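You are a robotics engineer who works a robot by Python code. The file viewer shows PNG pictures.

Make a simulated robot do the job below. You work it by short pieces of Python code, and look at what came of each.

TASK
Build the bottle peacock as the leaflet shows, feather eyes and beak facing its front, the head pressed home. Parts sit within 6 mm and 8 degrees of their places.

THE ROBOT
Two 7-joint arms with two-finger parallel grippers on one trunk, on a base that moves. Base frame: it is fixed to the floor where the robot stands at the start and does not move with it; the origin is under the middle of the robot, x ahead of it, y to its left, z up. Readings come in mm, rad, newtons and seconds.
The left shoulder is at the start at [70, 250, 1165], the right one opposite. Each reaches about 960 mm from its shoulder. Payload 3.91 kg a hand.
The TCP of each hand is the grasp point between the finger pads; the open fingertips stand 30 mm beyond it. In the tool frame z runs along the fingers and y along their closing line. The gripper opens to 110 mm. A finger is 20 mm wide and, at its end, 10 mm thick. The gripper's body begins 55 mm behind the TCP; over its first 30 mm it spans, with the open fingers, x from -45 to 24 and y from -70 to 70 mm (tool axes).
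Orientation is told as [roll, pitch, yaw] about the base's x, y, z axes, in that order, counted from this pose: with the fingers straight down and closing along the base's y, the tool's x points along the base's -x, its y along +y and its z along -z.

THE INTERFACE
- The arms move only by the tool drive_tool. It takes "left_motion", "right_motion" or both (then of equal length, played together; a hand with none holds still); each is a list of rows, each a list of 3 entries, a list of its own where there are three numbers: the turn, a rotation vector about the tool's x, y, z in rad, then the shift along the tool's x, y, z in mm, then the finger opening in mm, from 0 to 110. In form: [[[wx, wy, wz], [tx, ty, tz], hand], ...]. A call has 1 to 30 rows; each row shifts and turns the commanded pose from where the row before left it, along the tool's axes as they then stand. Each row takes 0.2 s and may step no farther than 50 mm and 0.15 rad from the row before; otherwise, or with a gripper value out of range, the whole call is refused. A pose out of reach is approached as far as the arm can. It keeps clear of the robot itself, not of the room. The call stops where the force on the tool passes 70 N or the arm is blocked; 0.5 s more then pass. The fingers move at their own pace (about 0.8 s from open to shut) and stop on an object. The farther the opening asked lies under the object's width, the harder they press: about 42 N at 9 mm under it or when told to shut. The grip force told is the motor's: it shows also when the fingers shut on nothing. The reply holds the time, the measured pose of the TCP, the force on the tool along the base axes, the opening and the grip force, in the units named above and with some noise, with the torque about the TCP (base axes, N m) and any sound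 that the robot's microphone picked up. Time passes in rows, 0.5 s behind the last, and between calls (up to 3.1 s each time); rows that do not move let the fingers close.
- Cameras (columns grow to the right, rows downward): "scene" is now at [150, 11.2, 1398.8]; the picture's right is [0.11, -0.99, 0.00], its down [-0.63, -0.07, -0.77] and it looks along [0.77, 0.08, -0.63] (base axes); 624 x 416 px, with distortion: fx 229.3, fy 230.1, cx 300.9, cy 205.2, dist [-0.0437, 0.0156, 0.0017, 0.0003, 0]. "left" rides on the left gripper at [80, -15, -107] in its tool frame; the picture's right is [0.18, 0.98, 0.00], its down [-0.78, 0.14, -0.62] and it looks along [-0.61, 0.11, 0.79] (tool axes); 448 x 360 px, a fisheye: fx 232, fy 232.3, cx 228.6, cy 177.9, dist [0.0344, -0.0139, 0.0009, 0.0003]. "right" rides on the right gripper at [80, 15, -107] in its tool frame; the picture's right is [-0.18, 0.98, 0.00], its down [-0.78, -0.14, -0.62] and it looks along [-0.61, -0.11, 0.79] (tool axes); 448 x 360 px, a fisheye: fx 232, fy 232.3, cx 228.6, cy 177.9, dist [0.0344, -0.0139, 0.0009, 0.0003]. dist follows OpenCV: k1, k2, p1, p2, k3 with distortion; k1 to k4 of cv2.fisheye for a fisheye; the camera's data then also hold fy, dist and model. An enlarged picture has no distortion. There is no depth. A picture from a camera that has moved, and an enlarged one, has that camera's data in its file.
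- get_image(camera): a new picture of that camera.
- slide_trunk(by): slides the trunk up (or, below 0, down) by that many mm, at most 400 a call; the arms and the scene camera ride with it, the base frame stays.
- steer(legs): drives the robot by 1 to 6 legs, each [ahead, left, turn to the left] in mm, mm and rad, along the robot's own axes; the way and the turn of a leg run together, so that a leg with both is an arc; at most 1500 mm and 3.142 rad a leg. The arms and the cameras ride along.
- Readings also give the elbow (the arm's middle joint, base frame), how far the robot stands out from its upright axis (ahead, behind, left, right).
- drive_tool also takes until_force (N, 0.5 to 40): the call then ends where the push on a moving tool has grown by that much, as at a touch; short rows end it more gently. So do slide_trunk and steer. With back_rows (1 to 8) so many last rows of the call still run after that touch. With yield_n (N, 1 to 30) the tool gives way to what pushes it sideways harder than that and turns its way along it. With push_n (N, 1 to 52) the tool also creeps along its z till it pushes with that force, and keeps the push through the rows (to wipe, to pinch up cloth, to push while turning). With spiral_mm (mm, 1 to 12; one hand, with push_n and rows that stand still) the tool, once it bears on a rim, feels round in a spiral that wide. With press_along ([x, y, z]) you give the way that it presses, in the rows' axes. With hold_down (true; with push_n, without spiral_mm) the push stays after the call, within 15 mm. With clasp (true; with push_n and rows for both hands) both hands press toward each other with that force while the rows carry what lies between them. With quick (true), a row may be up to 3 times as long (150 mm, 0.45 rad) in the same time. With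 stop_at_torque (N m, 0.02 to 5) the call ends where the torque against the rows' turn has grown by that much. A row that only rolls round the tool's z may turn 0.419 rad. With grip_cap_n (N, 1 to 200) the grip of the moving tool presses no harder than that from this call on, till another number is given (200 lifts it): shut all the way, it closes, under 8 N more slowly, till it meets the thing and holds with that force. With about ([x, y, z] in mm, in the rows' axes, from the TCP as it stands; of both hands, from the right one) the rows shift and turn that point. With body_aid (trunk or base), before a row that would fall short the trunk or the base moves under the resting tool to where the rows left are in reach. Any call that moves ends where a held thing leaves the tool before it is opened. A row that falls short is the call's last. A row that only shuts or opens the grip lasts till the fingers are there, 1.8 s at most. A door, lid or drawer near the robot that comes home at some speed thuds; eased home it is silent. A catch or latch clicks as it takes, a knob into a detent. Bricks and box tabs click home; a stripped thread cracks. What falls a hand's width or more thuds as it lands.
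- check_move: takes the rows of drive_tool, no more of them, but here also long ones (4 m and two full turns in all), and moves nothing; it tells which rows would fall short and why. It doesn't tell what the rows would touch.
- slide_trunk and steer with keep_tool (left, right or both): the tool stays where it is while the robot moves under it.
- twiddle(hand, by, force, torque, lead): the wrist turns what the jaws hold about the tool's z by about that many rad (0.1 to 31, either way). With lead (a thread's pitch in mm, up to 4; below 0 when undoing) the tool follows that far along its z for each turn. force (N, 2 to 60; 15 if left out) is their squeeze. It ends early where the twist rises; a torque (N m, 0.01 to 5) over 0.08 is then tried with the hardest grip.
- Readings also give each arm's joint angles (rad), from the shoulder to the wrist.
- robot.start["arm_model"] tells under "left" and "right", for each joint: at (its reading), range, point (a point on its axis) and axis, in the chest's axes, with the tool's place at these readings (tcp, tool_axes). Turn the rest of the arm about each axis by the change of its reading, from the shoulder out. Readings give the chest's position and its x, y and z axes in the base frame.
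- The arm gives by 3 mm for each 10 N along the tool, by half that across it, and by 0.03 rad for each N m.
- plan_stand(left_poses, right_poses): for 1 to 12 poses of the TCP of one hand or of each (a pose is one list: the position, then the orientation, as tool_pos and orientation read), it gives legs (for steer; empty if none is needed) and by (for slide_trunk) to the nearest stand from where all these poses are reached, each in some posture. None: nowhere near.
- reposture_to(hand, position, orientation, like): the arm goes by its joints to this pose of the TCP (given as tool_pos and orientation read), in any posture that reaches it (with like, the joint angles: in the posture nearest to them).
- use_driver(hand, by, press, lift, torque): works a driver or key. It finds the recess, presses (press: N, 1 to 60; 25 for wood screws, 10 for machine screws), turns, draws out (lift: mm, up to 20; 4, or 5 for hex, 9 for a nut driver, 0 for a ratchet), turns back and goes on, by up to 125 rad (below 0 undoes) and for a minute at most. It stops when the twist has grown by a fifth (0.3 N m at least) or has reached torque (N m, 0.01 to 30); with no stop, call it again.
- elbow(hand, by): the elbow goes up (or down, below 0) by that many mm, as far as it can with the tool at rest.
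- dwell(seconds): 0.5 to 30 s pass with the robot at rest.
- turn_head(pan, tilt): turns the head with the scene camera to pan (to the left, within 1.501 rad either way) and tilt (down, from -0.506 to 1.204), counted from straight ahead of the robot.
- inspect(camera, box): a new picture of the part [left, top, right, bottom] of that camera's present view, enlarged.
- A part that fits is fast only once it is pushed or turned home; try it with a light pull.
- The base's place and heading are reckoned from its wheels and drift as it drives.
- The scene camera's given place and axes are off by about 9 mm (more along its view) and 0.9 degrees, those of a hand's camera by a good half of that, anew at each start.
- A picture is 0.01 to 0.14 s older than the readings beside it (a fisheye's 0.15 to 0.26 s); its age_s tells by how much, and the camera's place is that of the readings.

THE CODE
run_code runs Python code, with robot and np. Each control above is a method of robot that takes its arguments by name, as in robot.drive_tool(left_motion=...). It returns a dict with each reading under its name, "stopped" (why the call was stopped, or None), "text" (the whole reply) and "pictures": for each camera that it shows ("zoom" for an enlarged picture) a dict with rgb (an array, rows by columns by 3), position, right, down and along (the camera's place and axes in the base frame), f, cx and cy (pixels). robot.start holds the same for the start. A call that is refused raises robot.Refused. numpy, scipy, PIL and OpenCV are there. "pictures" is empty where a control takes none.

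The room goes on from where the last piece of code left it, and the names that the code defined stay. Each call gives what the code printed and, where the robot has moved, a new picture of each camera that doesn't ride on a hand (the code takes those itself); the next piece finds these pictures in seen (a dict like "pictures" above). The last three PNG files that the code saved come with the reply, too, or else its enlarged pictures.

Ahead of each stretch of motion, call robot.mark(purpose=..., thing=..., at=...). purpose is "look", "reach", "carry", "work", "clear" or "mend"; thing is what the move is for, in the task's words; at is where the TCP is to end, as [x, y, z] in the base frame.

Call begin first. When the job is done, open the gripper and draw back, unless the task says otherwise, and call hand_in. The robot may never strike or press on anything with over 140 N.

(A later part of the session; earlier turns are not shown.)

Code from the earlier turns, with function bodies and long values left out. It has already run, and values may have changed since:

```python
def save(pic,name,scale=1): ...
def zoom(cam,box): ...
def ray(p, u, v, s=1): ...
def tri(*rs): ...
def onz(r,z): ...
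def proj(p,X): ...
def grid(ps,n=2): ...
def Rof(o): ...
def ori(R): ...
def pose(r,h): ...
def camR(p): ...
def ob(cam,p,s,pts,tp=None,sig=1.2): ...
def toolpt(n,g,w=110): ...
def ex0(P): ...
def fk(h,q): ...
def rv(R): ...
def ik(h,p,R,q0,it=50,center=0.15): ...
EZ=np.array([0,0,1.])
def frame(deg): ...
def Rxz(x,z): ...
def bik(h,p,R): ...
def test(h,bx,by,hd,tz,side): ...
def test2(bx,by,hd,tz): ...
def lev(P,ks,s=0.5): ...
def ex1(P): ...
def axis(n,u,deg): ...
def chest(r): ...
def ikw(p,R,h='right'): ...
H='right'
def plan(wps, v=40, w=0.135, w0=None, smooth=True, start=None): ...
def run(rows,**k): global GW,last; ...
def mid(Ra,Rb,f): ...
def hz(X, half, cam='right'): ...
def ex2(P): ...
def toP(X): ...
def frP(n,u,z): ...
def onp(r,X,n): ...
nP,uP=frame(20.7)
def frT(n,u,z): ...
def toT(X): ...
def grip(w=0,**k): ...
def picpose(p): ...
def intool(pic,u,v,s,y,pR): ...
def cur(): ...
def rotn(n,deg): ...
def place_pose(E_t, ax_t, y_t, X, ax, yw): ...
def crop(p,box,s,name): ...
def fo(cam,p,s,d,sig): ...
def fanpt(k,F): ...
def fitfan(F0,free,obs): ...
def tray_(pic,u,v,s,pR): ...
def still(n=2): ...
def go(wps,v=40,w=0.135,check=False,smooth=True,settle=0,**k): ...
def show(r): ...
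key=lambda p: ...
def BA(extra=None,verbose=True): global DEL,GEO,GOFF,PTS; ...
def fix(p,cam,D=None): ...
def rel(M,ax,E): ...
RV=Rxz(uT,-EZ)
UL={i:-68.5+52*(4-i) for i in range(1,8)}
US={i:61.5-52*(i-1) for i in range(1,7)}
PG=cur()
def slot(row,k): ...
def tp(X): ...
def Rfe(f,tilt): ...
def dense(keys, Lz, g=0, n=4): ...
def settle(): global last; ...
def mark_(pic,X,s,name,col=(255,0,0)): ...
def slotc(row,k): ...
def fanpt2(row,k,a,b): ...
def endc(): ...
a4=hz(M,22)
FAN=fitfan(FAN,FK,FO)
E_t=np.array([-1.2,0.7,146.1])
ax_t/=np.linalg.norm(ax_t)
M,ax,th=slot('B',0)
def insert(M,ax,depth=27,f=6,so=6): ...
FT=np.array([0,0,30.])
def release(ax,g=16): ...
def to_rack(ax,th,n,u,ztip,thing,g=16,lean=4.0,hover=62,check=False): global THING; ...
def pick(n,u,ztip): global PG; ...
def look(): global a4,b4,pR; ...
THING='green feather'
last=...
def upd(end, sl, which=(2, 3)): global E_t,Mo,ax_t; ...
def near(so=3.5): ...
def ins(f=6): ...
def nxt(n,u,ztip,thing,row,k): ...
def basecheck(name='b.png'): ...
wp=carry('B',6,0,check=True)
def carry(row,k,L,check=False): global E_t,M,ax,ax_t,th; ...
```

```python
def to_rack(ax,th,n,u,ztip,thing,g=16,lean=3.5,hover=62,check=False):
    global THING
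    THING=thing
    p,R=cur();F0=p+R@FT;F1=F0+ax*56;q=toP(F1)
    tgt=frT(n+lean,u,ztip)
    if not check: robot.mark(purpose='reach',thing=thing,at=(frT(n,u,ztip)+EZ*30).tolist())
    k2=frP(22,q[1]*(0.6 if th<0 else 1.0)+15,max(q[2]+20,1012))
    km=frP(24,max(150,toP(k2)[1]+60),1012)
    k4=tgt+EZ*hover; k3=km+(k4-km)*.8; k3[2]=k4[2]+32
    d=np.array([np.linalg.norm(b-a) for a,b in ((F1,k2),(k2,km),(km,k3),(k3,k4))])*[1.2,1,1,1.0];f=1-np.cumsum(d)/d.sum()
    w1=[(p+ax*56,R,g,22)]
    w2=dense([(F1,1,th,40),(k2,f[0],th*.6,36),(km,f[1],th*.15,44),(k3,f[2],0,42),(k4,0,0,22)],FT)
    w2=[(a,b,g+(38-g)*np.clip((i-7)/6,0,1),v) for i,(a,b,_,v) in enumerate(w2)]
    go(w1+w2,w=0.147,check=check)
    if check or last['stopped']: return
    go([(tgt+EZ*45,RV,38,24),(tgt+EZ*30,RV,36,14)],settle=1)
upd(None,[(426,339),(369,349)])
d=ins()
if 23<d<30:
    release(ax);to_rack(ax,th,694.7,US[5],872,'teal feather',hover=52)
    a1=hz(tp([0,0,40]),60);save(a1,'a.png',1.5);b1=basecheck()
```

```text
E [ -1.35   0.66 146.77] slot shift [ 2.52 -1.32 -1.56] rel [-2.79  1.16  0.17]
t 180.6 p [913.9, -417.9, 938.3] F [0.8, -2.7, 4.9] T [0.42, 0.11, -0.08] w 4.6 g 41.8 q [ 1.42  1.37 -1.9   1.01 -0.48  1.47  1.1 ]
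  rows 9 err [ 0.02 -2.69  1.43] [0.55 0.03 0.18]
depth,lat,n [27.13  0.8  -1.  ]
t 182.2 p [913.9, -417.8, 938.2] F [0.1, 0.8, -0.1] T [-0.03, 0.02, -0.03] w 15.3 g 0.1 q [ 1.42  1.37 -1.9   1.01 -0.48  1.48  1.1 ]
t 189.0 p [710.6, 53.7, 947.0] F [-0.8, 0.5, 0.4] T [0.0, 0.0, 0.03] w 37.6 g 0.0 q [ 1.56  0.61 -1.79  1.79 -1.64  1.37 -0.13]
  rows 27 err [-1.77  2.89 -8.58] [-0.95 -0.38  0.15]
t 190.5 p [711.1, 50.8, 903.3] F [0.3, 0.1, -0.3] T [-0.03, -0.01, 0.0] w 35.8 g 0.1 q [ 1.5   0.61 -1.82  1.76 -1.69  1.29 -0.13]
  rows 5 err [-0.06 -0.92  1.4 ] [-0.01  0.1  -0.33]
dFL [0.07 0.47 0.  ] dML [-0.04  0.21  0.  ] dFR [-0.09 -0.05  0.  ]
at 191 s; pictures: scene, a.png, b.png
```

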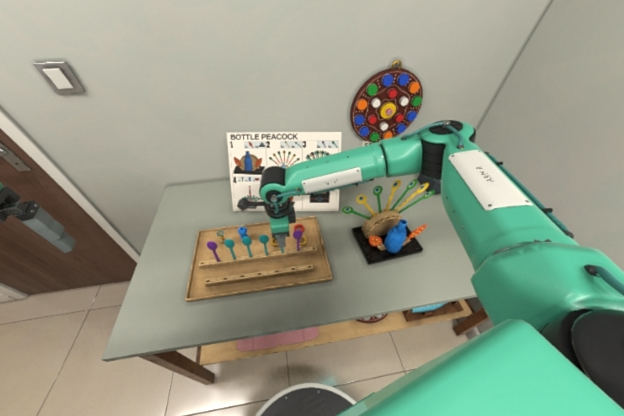

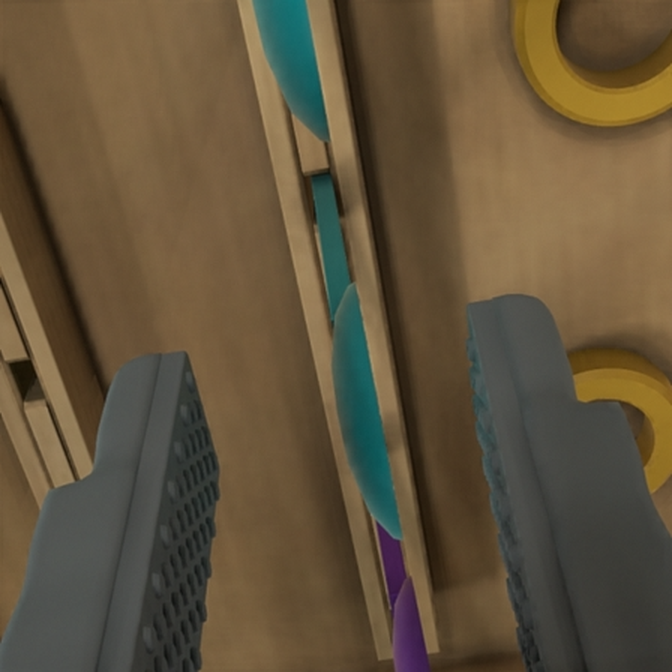

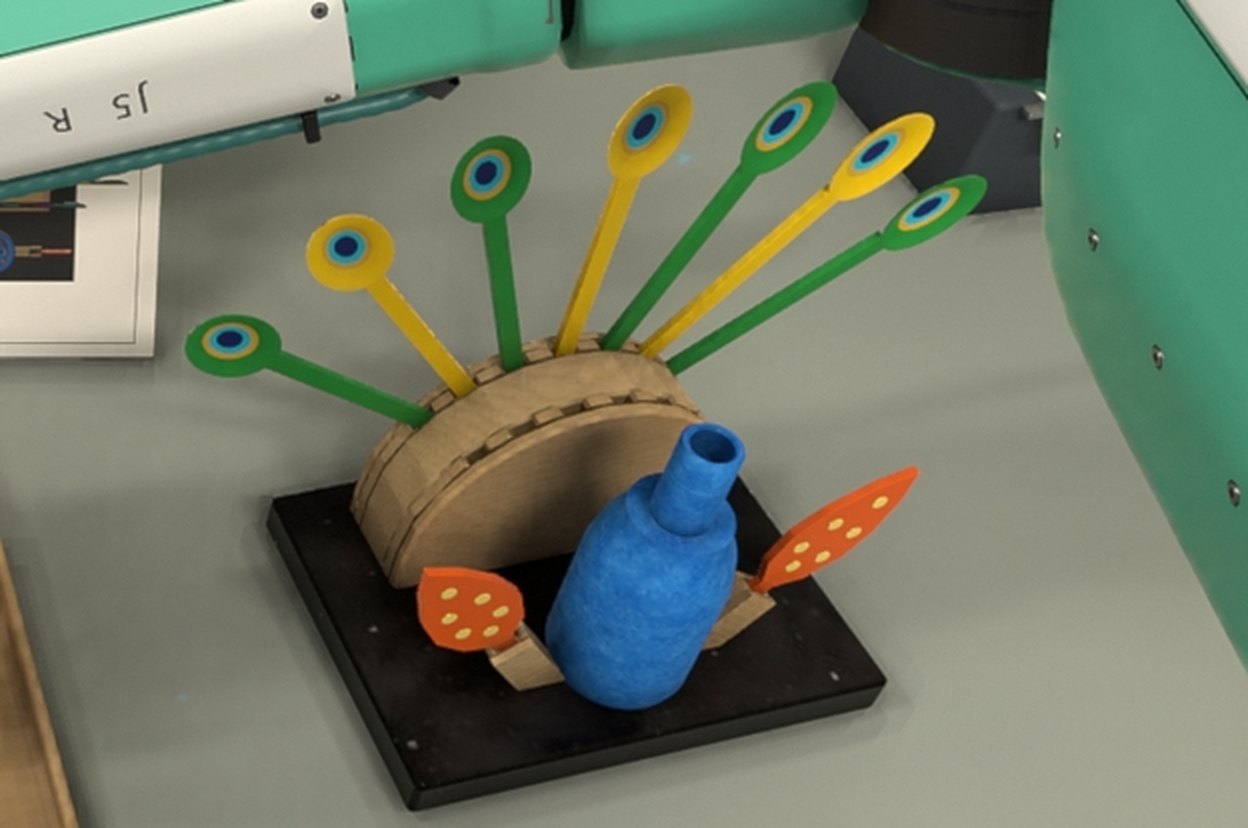

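```python
print('elbow',toP(last['right_elbow']))
def go(wps,v=40,w=0.135,check=False,smooth=True,settle=0,Rs=None,**k):
    global RLAST
    rows=plan(wps,v,w,smooth=smooth,start=None if Rs is None else (cur()[0],Rs))
    rows+=[[[0,0,0],[0,0,0],rows[-1][2]]]*settle
    if check:
        print(len(rows),robot.check_move(**{H+'_motion':rows[:30]})['text']);return
    r=run(rows,**k); p,R=cur();RLAST=wps[-1][1]
    print('  rows',len(rows),'err',p-wps[-1][0],np.degrees(rv(R@wps[-1][1].T)))
    return r
def to_rack(ax,th,n,u,ztip,thing,g=12,lean=3.5,hover=52,check=False):
    global THING
    THING=thing
    p,R=cur();R=RLAST;F0=p+R@FT;F1=F0+ax*50-nP*1;q=toP(F1)
    tgt=frT(n+lean,u,ztip)
    if not check: robot.mark(purpose='reach',thing=thing,at=(frT(n,u,ztip)+EZ*30).tolist())
    k2=frP(18,q[1]*(0.6 if th<0 else 1.0)+15,max(q[2]+25,1012))
    km=frP(22,max(150,toP(k2)[1]+60),1012)
    k4=tgt+EZ*hover; k3=km+(k4-km)*.8; k3[2]=k4[2]+32
    d=np.array([np.linalg.norm(b-a) for a,b in ((F1,k2),(k2,km),(km,k3),(k3,k4))])*[1.0,1,1,1.0];f=1-np.cumsum(d)/d.sum()
    w1=[(F1-R@FT,R,g,20)]
    w2=dense([(F1,1,th,40),(k2,f[0],th*.6,34),(km,f[1],th*.15,44),(k3,f[2],0,42),(k4,0,0,22)],FT)
    w2=[(a,b,g+(38-g)*np.clip((i-7)/6,0,1),v) for i,(a,b,_,v) in enumerate(w2)]
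    go(w1+w2,w=0.147,check=check,Rs=R)
    if check or last['stopped']: return
    go([(tgt+EZ*45,RV,38,24),(tgt+EZ*30,RV,36,14)],settle=1)
pick(694.7,US[5],872)
wp=carry('F',0,0,check=True)
for w in wp[::2]: print(toP(w[0]+w[1]@E_t),toP(w[0]+w[1]@FT))
B1=fix(b1,'scene')
for uv in ((230,338),(345,246),(486,173),(645,126),(784,122),(877,151),(931,208)):
    q=toP(onp(ray(B1,*uv,2),frP(87,0,0),nP));print(q,np.hypot(q[1],q[2]-FAN['zc']),np.degrees(np.arctan2(q[1],q[2]-FAN['zc'])))
```

```text
elbow [ -34.15   17.76 1201.3 ]
t 191.7 p [707.6, 50.0, 902.3] F [-0.9, -0.4, 0.4] T [-0.03, 0.01, 0.0] w 4.2 g 41.7 q [ 1.5   0.61 -1.83  1.78 -1.7   1.28 -0.12]
grip at [ 694.46 -146.76  900.7 ]
rows 28
every row is in reach
[ 61.97 362.77 819.6 ] [ 61.29 362.53 904.7 ]
[ 48.33 358.61 854.81] [ 47.61 358.54 939.91]
[ 33.88 353.78 890.  ] [ 33.17 353.9  975.1 ]
[ 22.45 318.45 920.  ] [  21.84  318.84 1005.1 ]
[ 11.02 283.13 950.  ] [  10.61  283.73 1035.1 ]
[ 15.58 191.82 942.5 ] [  15.69  213.93 1024.68]
[ 20.13 100.5  935.  ] [  20.72  142.35 1009.1 ]
[ 37.13  93.   924.48] [ 37.76 142.61 993.62]
[ 54.13  85.5  913.95] [ 54.79 142.29 977.33]
[ 56.13  70.88 897.52] [ 56.79 127.67 960.9 ]
[ 58.13  56.25 881.08] [ 58.79 113.05 944.46]
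[ 87.   144.94 931.23] 184.15455587070417 51.91166290419417
[ 87.   106.93 969.1 ] 185.4126687493209 35.219868131197295
[ 87.    58.46 993.23] 185.07315854378555 18.414570826294174
[  87.     -0.02 1002.54] 184.9051355688729 -0.0065314809323082906
[ 87.   -58.53 992.15] 184.07462450641003 -18.539887221974908
[  87.   -106.38  968.02] 184.20929920565663 -35.27558947058751
[  87.   -146.06  930.01] 184.28992710814813 -52.42579009664042
at 192 s; pictures: scene
```

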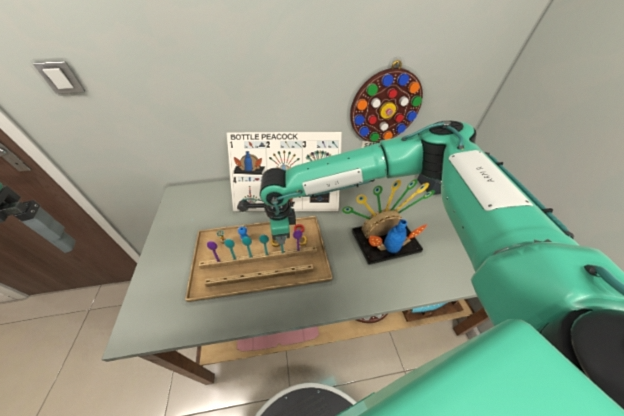

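```python
carry('F',0,0)
c1=robot.get_image(camera='right')['pictures']['right'];save(c1,'c.png',2)
```

```text
rows 28
t 197.8 p [786.5, -166.0, 967.3] F [0.1, 0.6, 0.9] T [-0.01, 0.02, -0.01] w 4.3 g 41.4 q [ 1.76  0.79 -2.13  1.89 -1.8   1.82  2.83]
  rows 28 err [0.08 0.23 1.19] [-0.26  0.15  0.  ]
settled after 1
depth,lat,n [-15.07  -1.14  -0.21]
pred end px [[409.0, 439.0], [458.0, 430.0]] slot [[484.0, 505.0], [424.0, 516.0], [458.0, 351.0], [396.0, 362.0]]
pred scene px [[677.0, 482.0], [714.0, 457.0], [485.0, 331.0], [522.0, 303.0]]
at 198 s; pictures: scene, a.png, b.png, c.png
```

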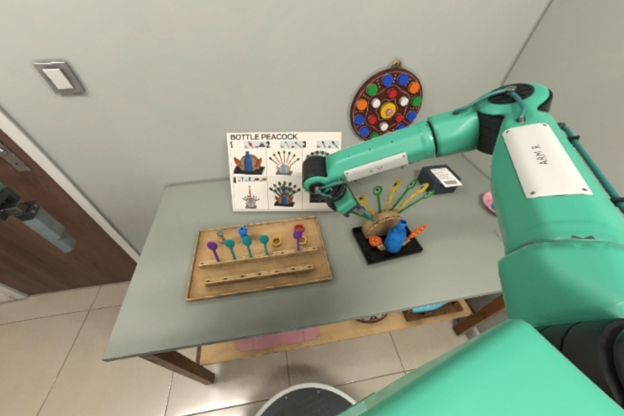

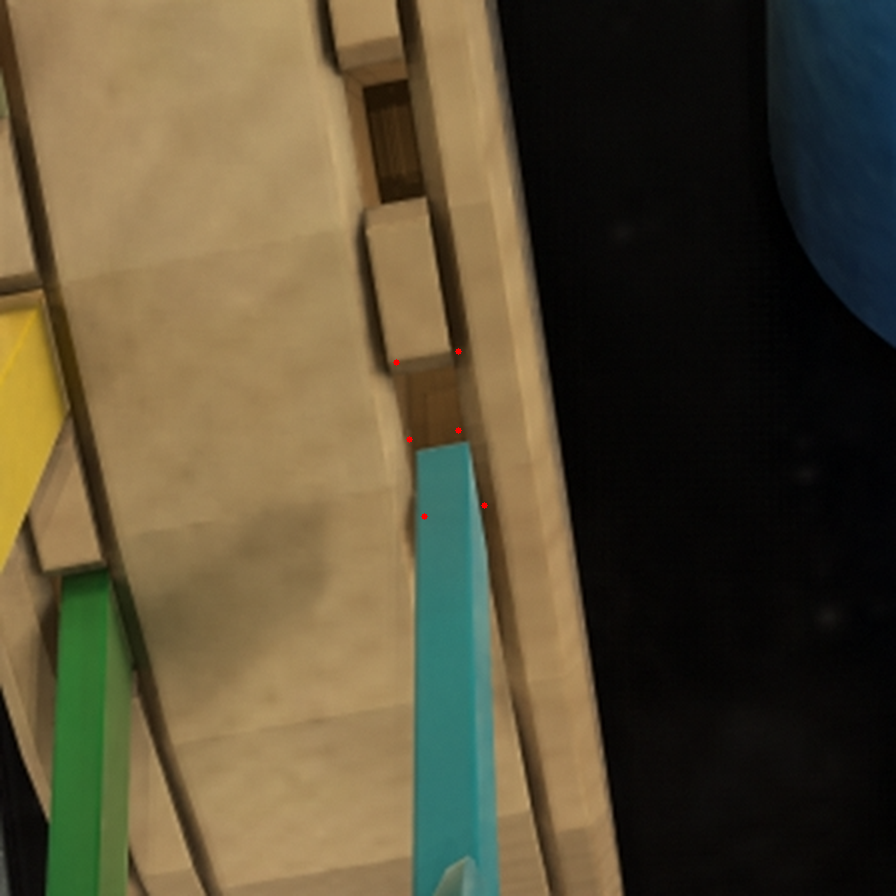

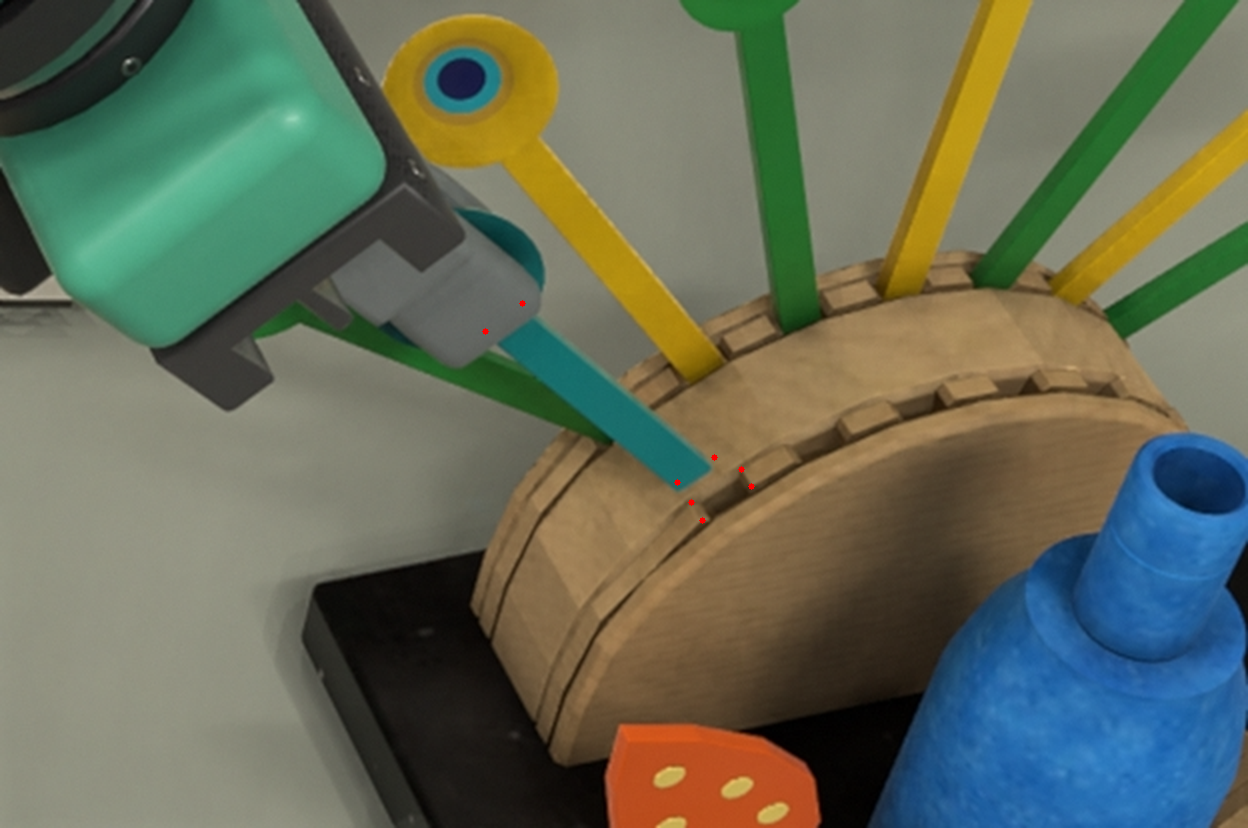

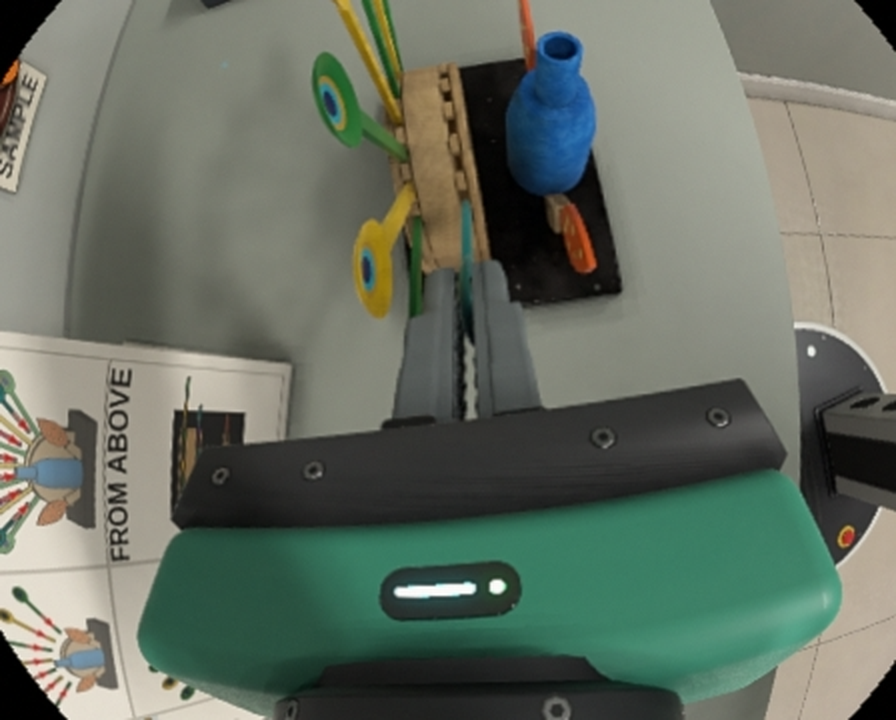

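```python
nk1=hz(frP(0,0,915),34);nk1a=a4;save(nk1,'c.png',2)
upd([(417,451),(469,442)],[(450,352),(389,360)])
near()
```

```text
E [ -0.62   1.15 115.1 ] slot shift [ 0.53 -0.11  0.1 ] rel [-15.07  -0.07  -1.23]
t 199.8 p [791.7, -171.3, 959.4] F [0.6, 0.3, 0.1] T [0.0, 0.0, 0.0] w 4.3 g 41.9 q [ 1.74  0.8  -2.14  1.88 -1.82  1.8   2.82]
  rows 4 err [ 1.29  2.3  -0.23] [ 0.2   0.19 -0.03]
depth,lat,n [-4.46  1.78  2.35]
pred end px [[388.0, 435.0], [437.0, 426.0]] slot [[495.0, 508.0], [433.0, 519.0], [470.0, 348.0], [405.0, 360.0]]
pred scene px [[683.0, 501.0], [719.0, 476.0], [497.0, 351.0], [534.0, 324.0]]
at 200 s; pictures: scene, c.png, a.png, b.png
```

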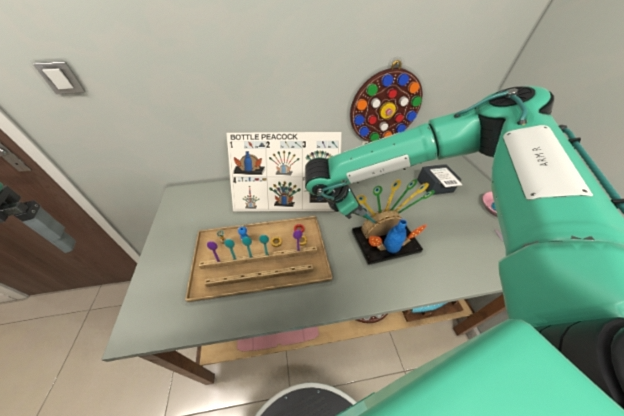

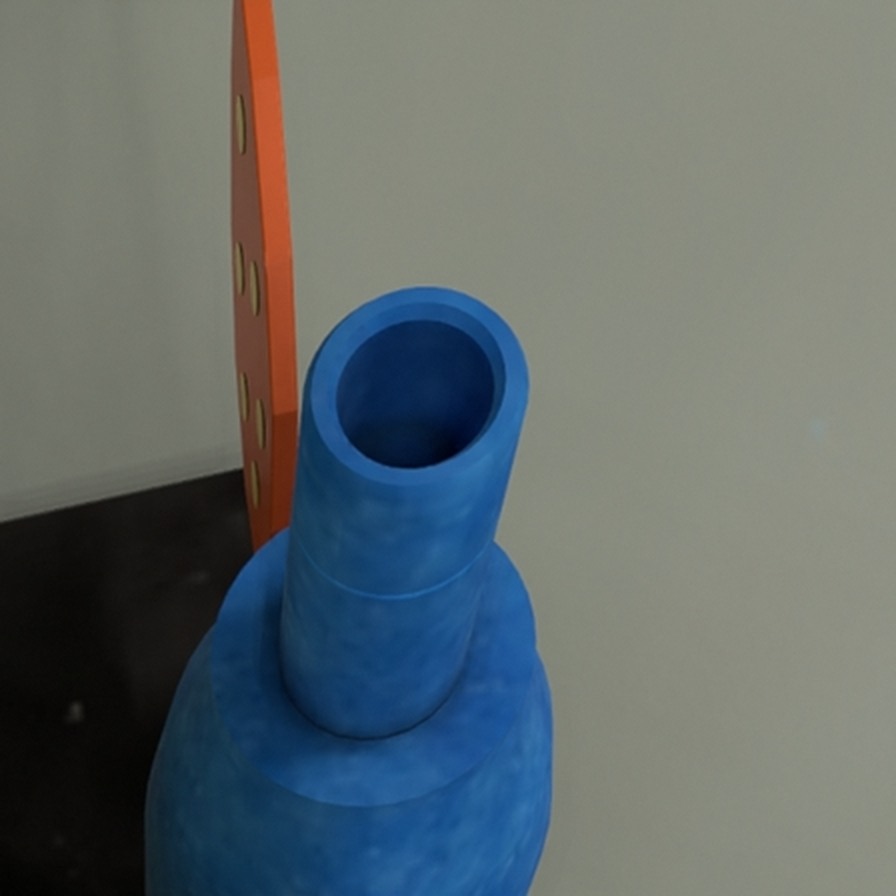

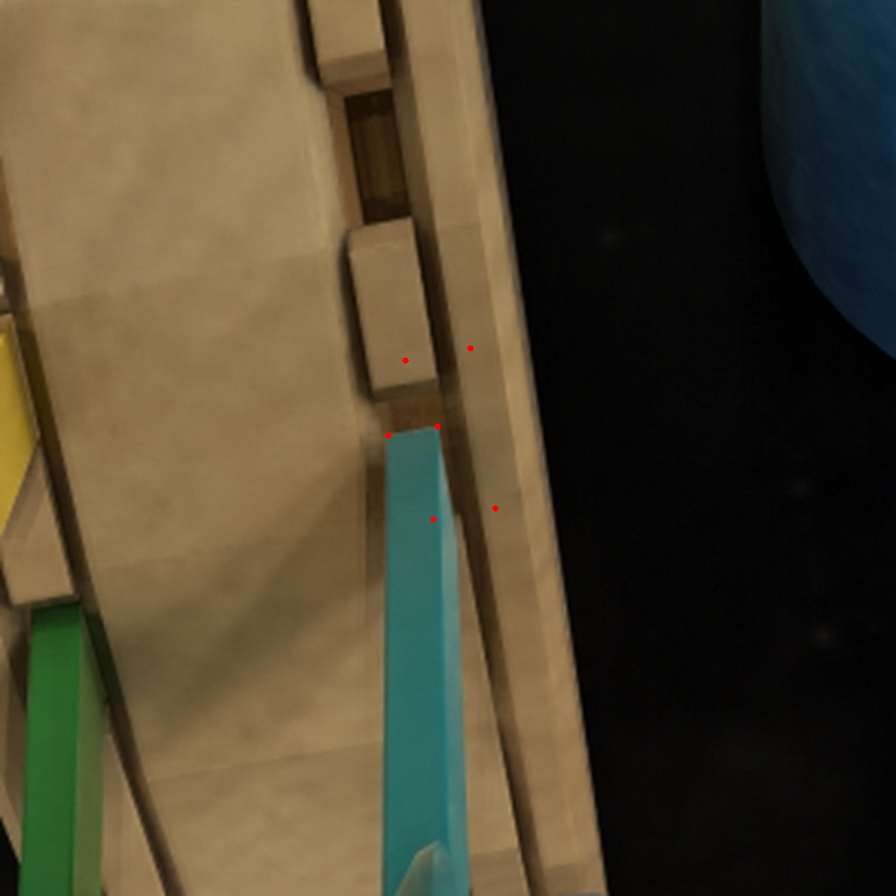

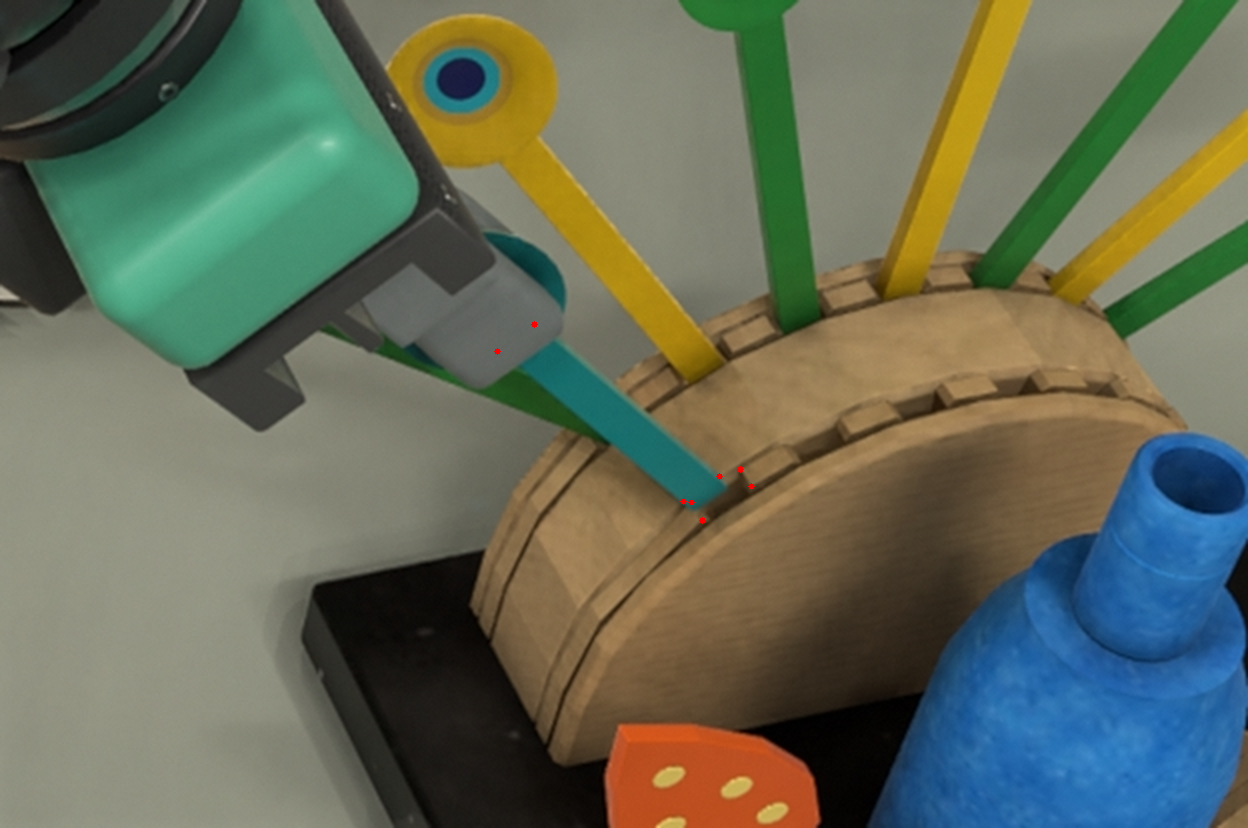

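```python
def nxt(u,thing,k):
    release(ax,12);to_rack(ax,th,694.7,u,872,thing)
    if last['stopped']: return
    pick(694.7,u,872)
    if not 3.8<last['right_width']<5.5: print('odd width');return
    carry('F',k,0)
upd(None,[(436,379),(372,390)])
d=ins()
c1=robot.get_image(camera='right')['pictures']['right'];save(c1,'c.png',2);basecheck()
```

```text
E [ -0.62   1.15 115.1 ] slot shift [ 2.61  1.22 -1.08] rel [-4.46  0.14 -0.26]
t 202.4 p [797.2, -190.5, 938.0] F [0.4, -0.2, 1.3] T [-0.15, -0.06, 0.01] w 4.3 g 41.8 q [ 1.71  0.83 -2.16  1.88 -1.88  1.77  2.82]
  >> ["stopped in row 10 (right hand): the force on the tool changed by as much as was asked; the commanded pose now lies on the row's line, as far along as "]
  rows 10 err [-2.27  2.12  3.46] [-0.27 -0.24 -0.17]
depth,lat,n [25.57 -0.89 -1.41]
dFL [0.05 0.48 0.  ] dML [0.02 0.16 0.  ] dFR [-0.06 -0.02  0.  ]
at 202 s; pictures: scene, c.png, b.png
```

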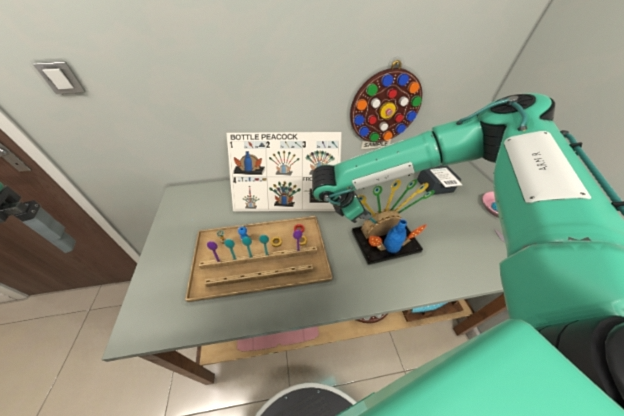

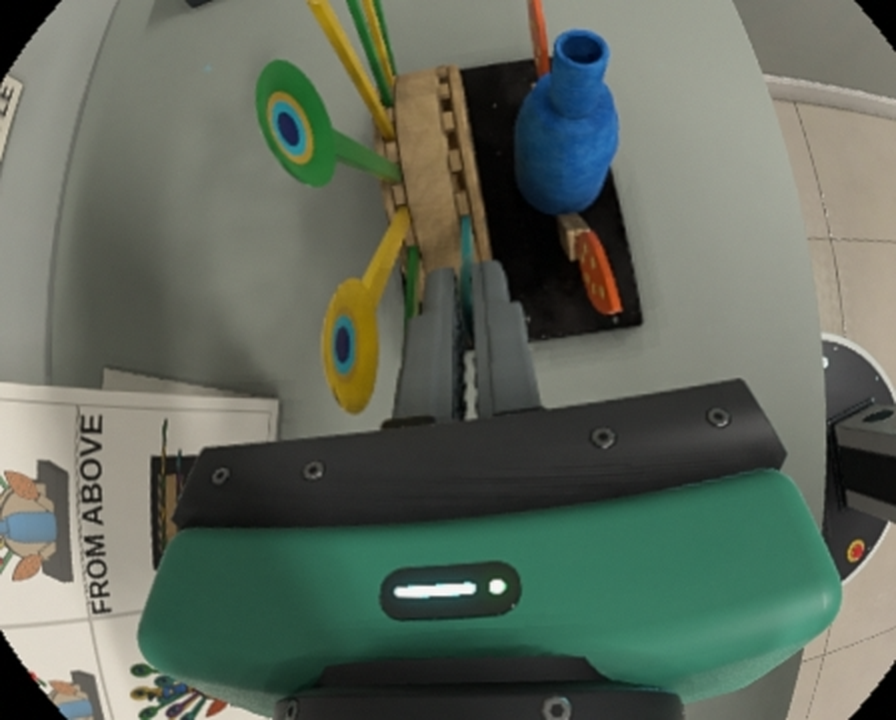

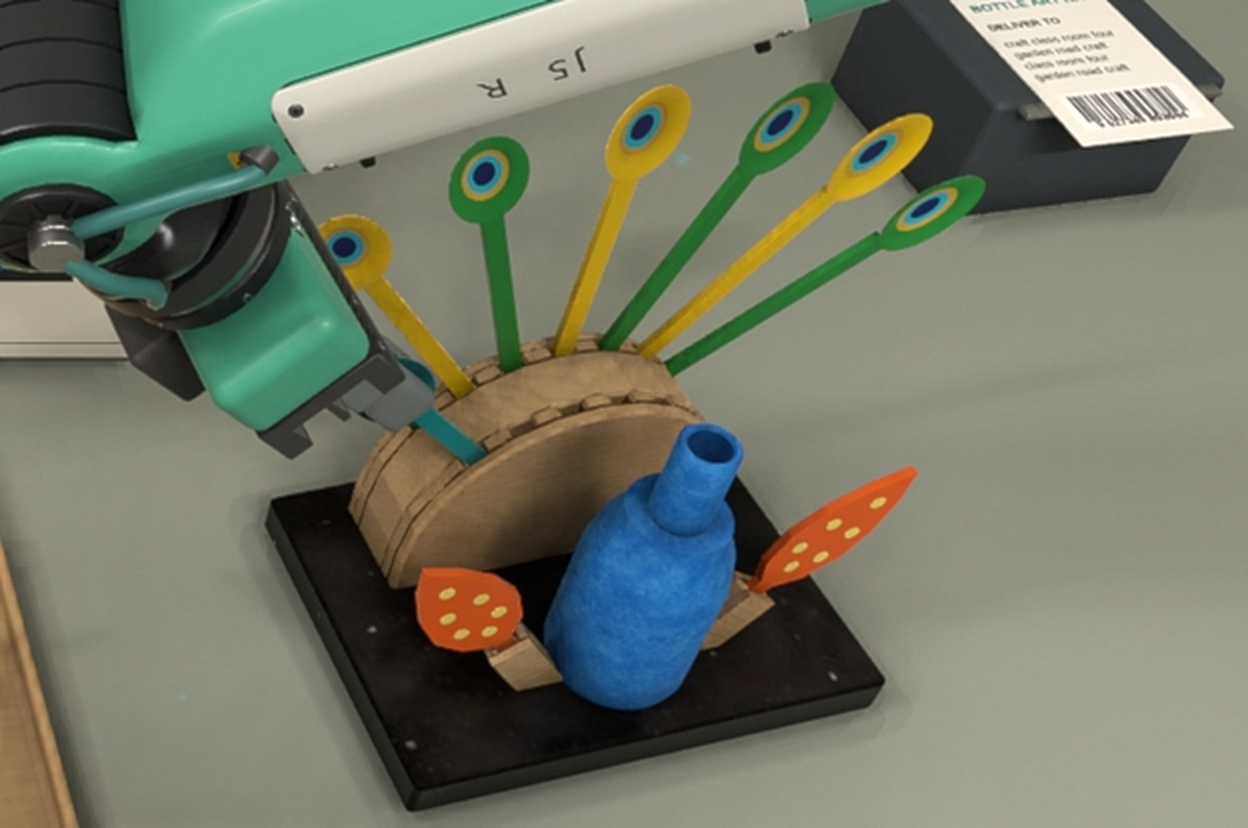

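```python
nxt(US[6],'purple feather',1)
```

```text
t 202.9 p [796.5, -190.6, 938.3] F [0.3, -0.1, -1.0] T [-0.03, -0.02, -0.02] w 12.4 g 0.1 q [ 1.71  0.84 -2.16  1.88 -1.88  1.76  2.82]
t 208.7 p [725.6, 1.9, 955.3] F [0.3, -0.4, -0.9] T [0.0, 0.03, -0.01] w 37.4 g 0.0 q [ 1.65  0.73 -1.89  1.87 -1.6   1.3  -0.18]
  rows 26 err [0.53 1.22 0.55] [-0.31 -0.02 -0.19]
t 209.8 p [725.3, 0.1, 902.3] F [0.0, -0.1, 0.3] T [-0.01, 0.0, -0.01] w 35.6 g 0.0 q [ 1.58  0.71 -1.94  1.84 -1.66  1.22 -0.18]
  rows 5 err [-0.88 -1.51  0.09] [-0.19 -0.08  0.22]
t 210.9 p [722.6, 1.0, 903.3] F [-0.1, 0.0, 1.7] T [0.0, -0.03, 0.02] w 4.5 g 41.5 q [ 1.58  0.71 -1.94  1.84 -1.67  1.22 -0.16]
grip at [ 694.61 -197.16  902.54]
rows 28
t 216.9 p [805.6, -210.0, 999.2] F [0.3, -0.3, -0.2] T [-0.01, -0.02, -0.02] w 4.5 g 41.9 q [ 1.84  1.06 -2.06  1.96 -1.76  1.66  2.62]
  rows 28 err [ 1.73 -1.12 -1.46] [0.19 0.26 0.41]
settled after 1
depth,lat,n [-12.16  -0.16   1.39]
pred end px [[394.0, 446.0], [443.0, 437.0]] slot [[489.0, 509.0], [428.0, 519.0], [464.0, 353.0], [402.0, 364.0]]
pred scene px [[628.0, 507.0], [668.0, 487.0], [553.0, 279.0], [596.0, 257.0]]
at 217 s; pictures: scene, a.png, b.png
```

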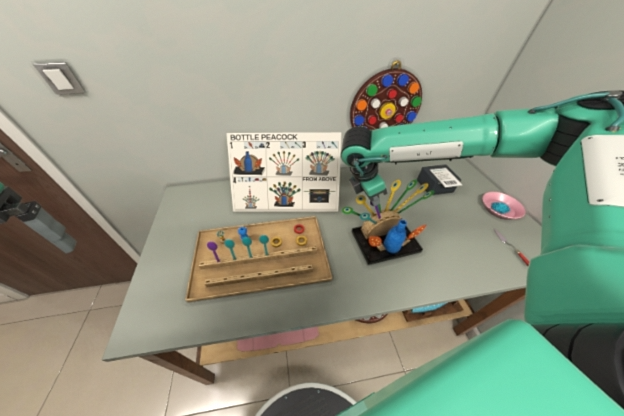

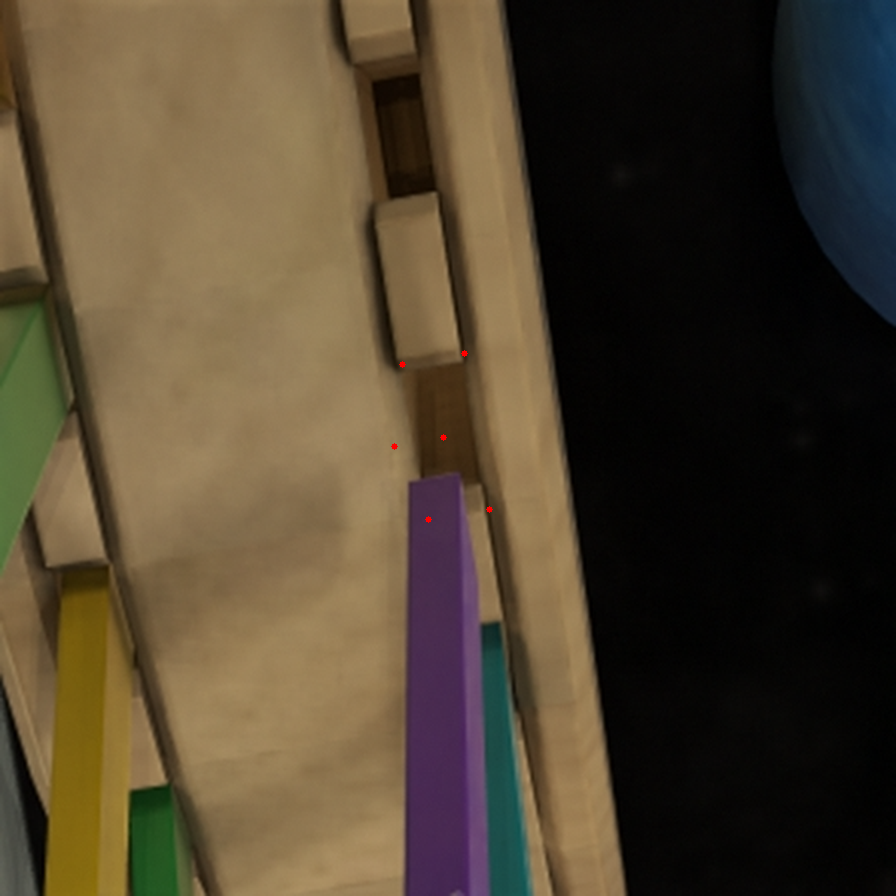

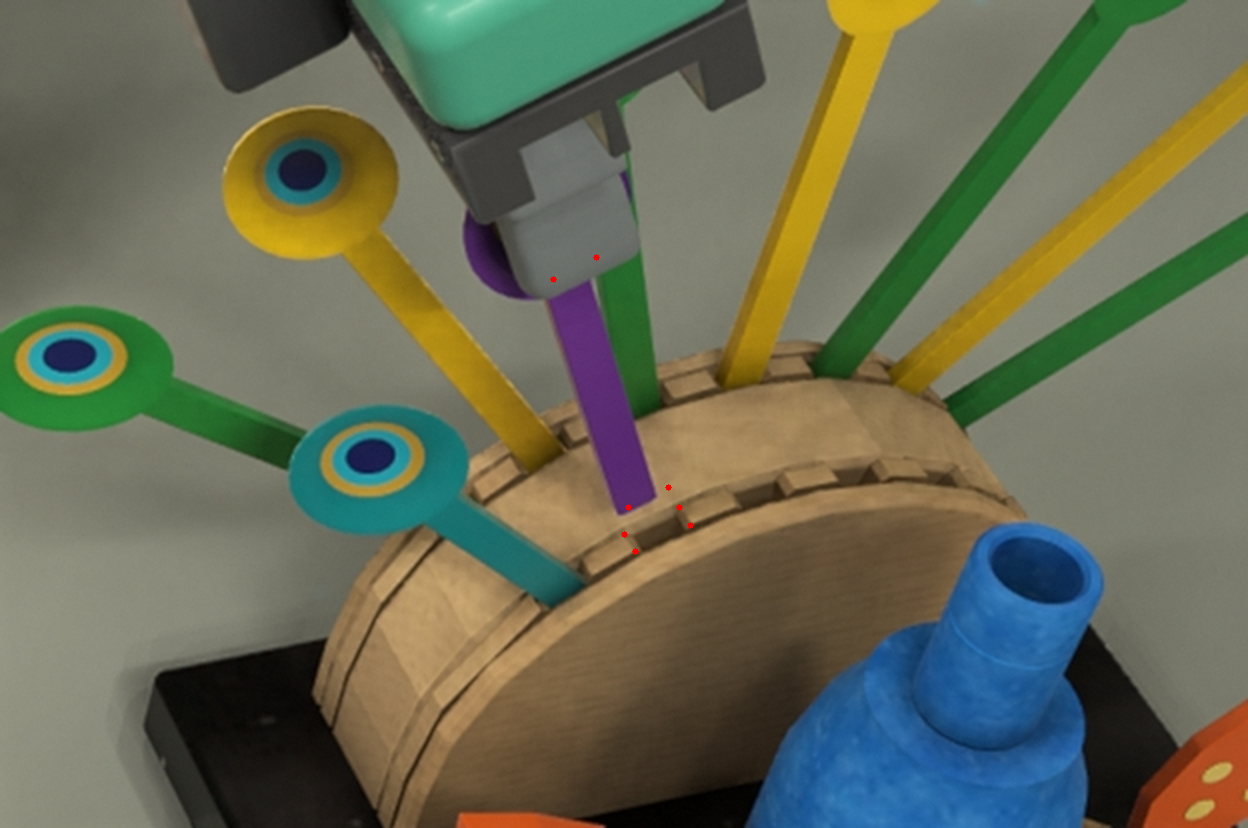

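```python
upd([(409,482),(460,473)],[(459,347),(398,357)])
near()
```

```text
E [ -2.33   1.31 116.94] slot shift [ 0.25 -0.48  0.22] rel [-12.18   2.99   0.47]
t 218.5 p [807.1, -216.9, 992.9] F [1.0, 0.5, -0.7] T [-0.03, 0.01, 0.0] w 4.5 g 41.8 q [ 1.83  1.07 -2.07  1.96 -1.78  1.65  2.62]
  rows 4 err [ 0.16  1.37 -0.22] [ 0.23 -0.23 -0.04]
depth,lat,n [-3.82  0.96  1.4 ]
pred end px [[395.0, 418.0], [443.0, 409.0]] slot [[490.0, 506.0], [428.0, 517.0], [464.0, 349.0], [400.0, 361.0]]
pred scene px [[630.0, 532.0], [670.0, 513.0], [556.0, 310.0], [599.0, 289.0]]
at 218 s; pictures: scene, a.png, b.png
```

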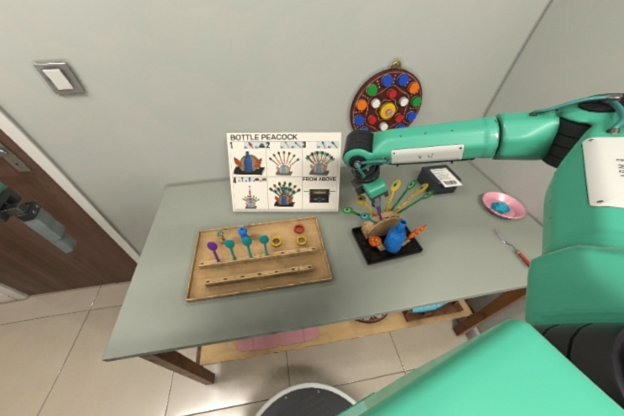

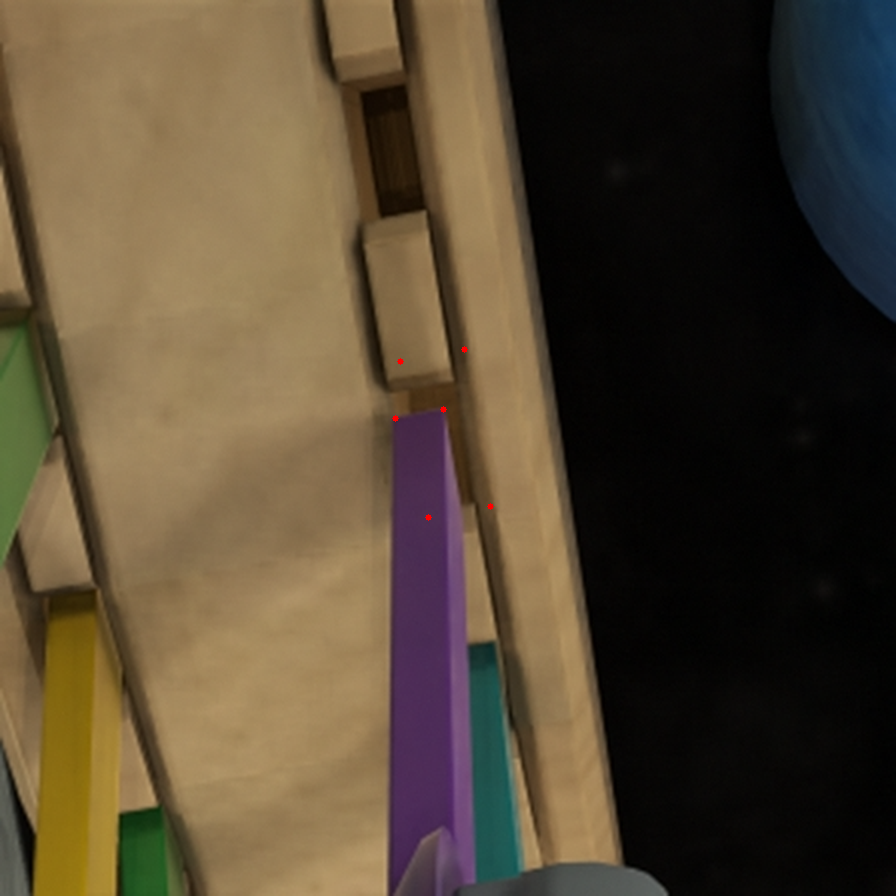

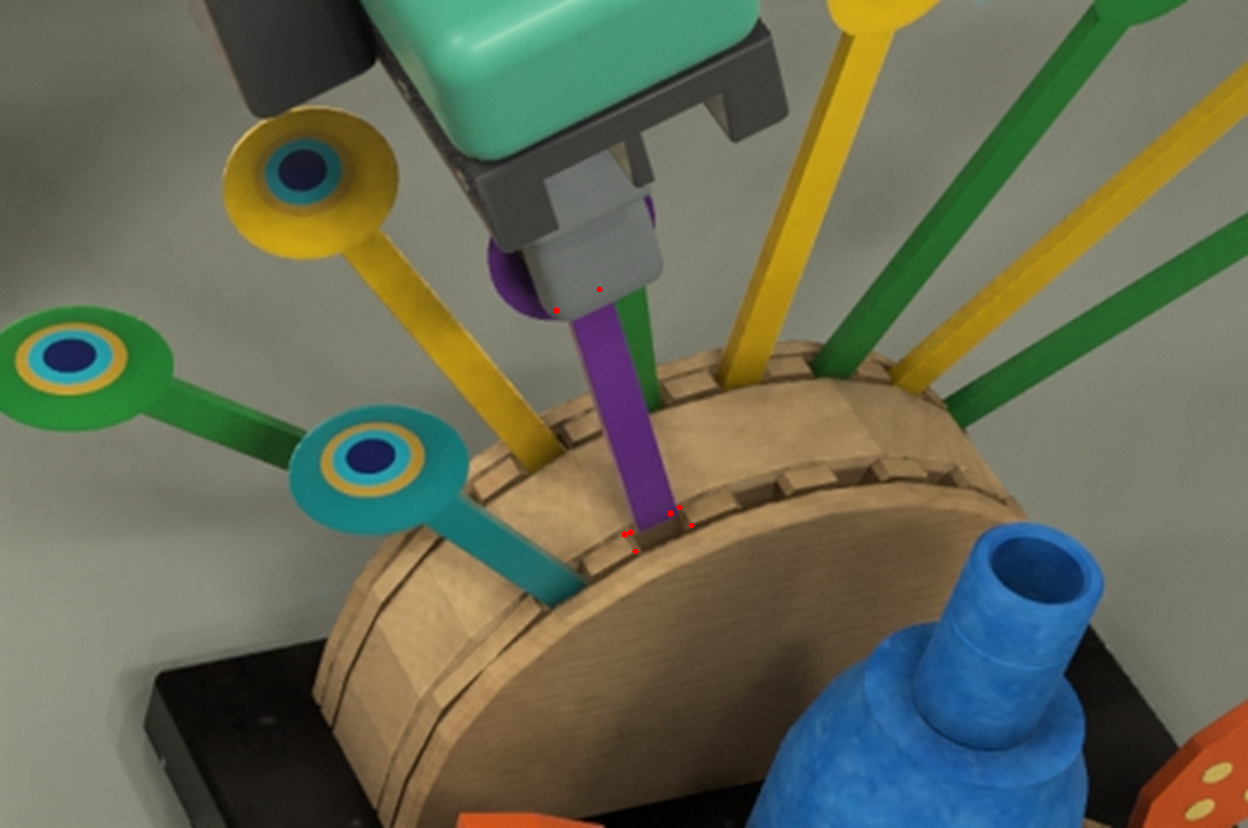

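```python
upd(None,[(449,369),(386,379)])
d=ins()
if 23<d<29.5: nxt(US[4],'teal feather',2)
```

```text
E [ -2.33   1.31 116.94] slot shift [ 1.21  1.03 -0.48] rel [-3.82 -0.17  0.18]
t 221.2 p [811.2, -227.3, 966.2] F [0.3, 0.8, -1.2] T [0.07, 0.03, 0.02] w 4.5 g 41.9 q [ 1.82  1.08 -2.12  1.94 -1.82  1.6   2.62]
  >> ["stopped in row 10 (right hand): the force on the tool changed by as much as was asked; the commanded pose now lies on the row's line, as far along as "]
  rows 10 err [-1.62  0.98  3.65] [-0.11 -0.14 -0.03]
depth,lat,n [26.07 -0.5  -1.01]
t 221.8 p [811.3, -227.6, 966.2] F [-0.1, -1.2, 0.3] T [-0.01, 0.03, -0.01] w 12.3 g 0.0 q [ 1.82  1.08 -2.12  1.94 -1.82  1.6   2.62]
t 227.3 p [698.8, 101.2, 952.8] F [1.1, 0.2, -0.2] T [-0.02, 0.0, 0.02] w 37.3 g 0.1 q [ 1.65  0.47 -1.88  1.7  -1.54  1.29 -0.09]
  rows 25 err [ 0.72  0.94 -1.23] [-0.46 -0.07 -0.38]
t 228.4 p [697.5, 100.5, 901.9] F [-0.7, -0.2, -1.4] T [0.01, 0.03, 0.0] w 36.7 g 0.0 q [ 1.57  0.46 -1.91  1.67 -1.61  1.23 -0.1 ]
  rows 5 err [ 1.16 -1.02 -0.59] [0.17 0.35 0.06]
t 230.2 p [693.4, 100.5, 902.4] F [1.4, 1.3, 0.2] T [0.17, 0.01, 0.0] w 4.0 g 41.7 q [ 1.57  0.46 -1.91  1.68 -1.62  1.23 -0.09]
grip at [694.11 -95.39 902.15]
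rows 28
t 236.8 p [825.4, -262.2, 1015.9] F [0.0, 1.2, -0.2] T [0.0, 0.01, 0.0] w 4.0 g 42.2 q [ 1.92  1.3  -2.03  1.92 -1.63  1.52  2.35]
  rows 28 err [ 2.61  0.09 -0.52] [ 0.17 -0.04  0.39]
settled after 1
depth,lat,n [-13.28  -0.41   2.77]
pred end px [[378.0, 448.0], [427.0, 439.0]] slot [[492.0, 505.0], [431.0, 516.0], [468.0, 350.0], [406.0, 361.0]]
pred scene px [[574.0, 507.0], [615.0, 495.0], [630.0, 229.0], [673.0, 216.0]]
at 237 s; pictures: scene, a.png, b.png
```

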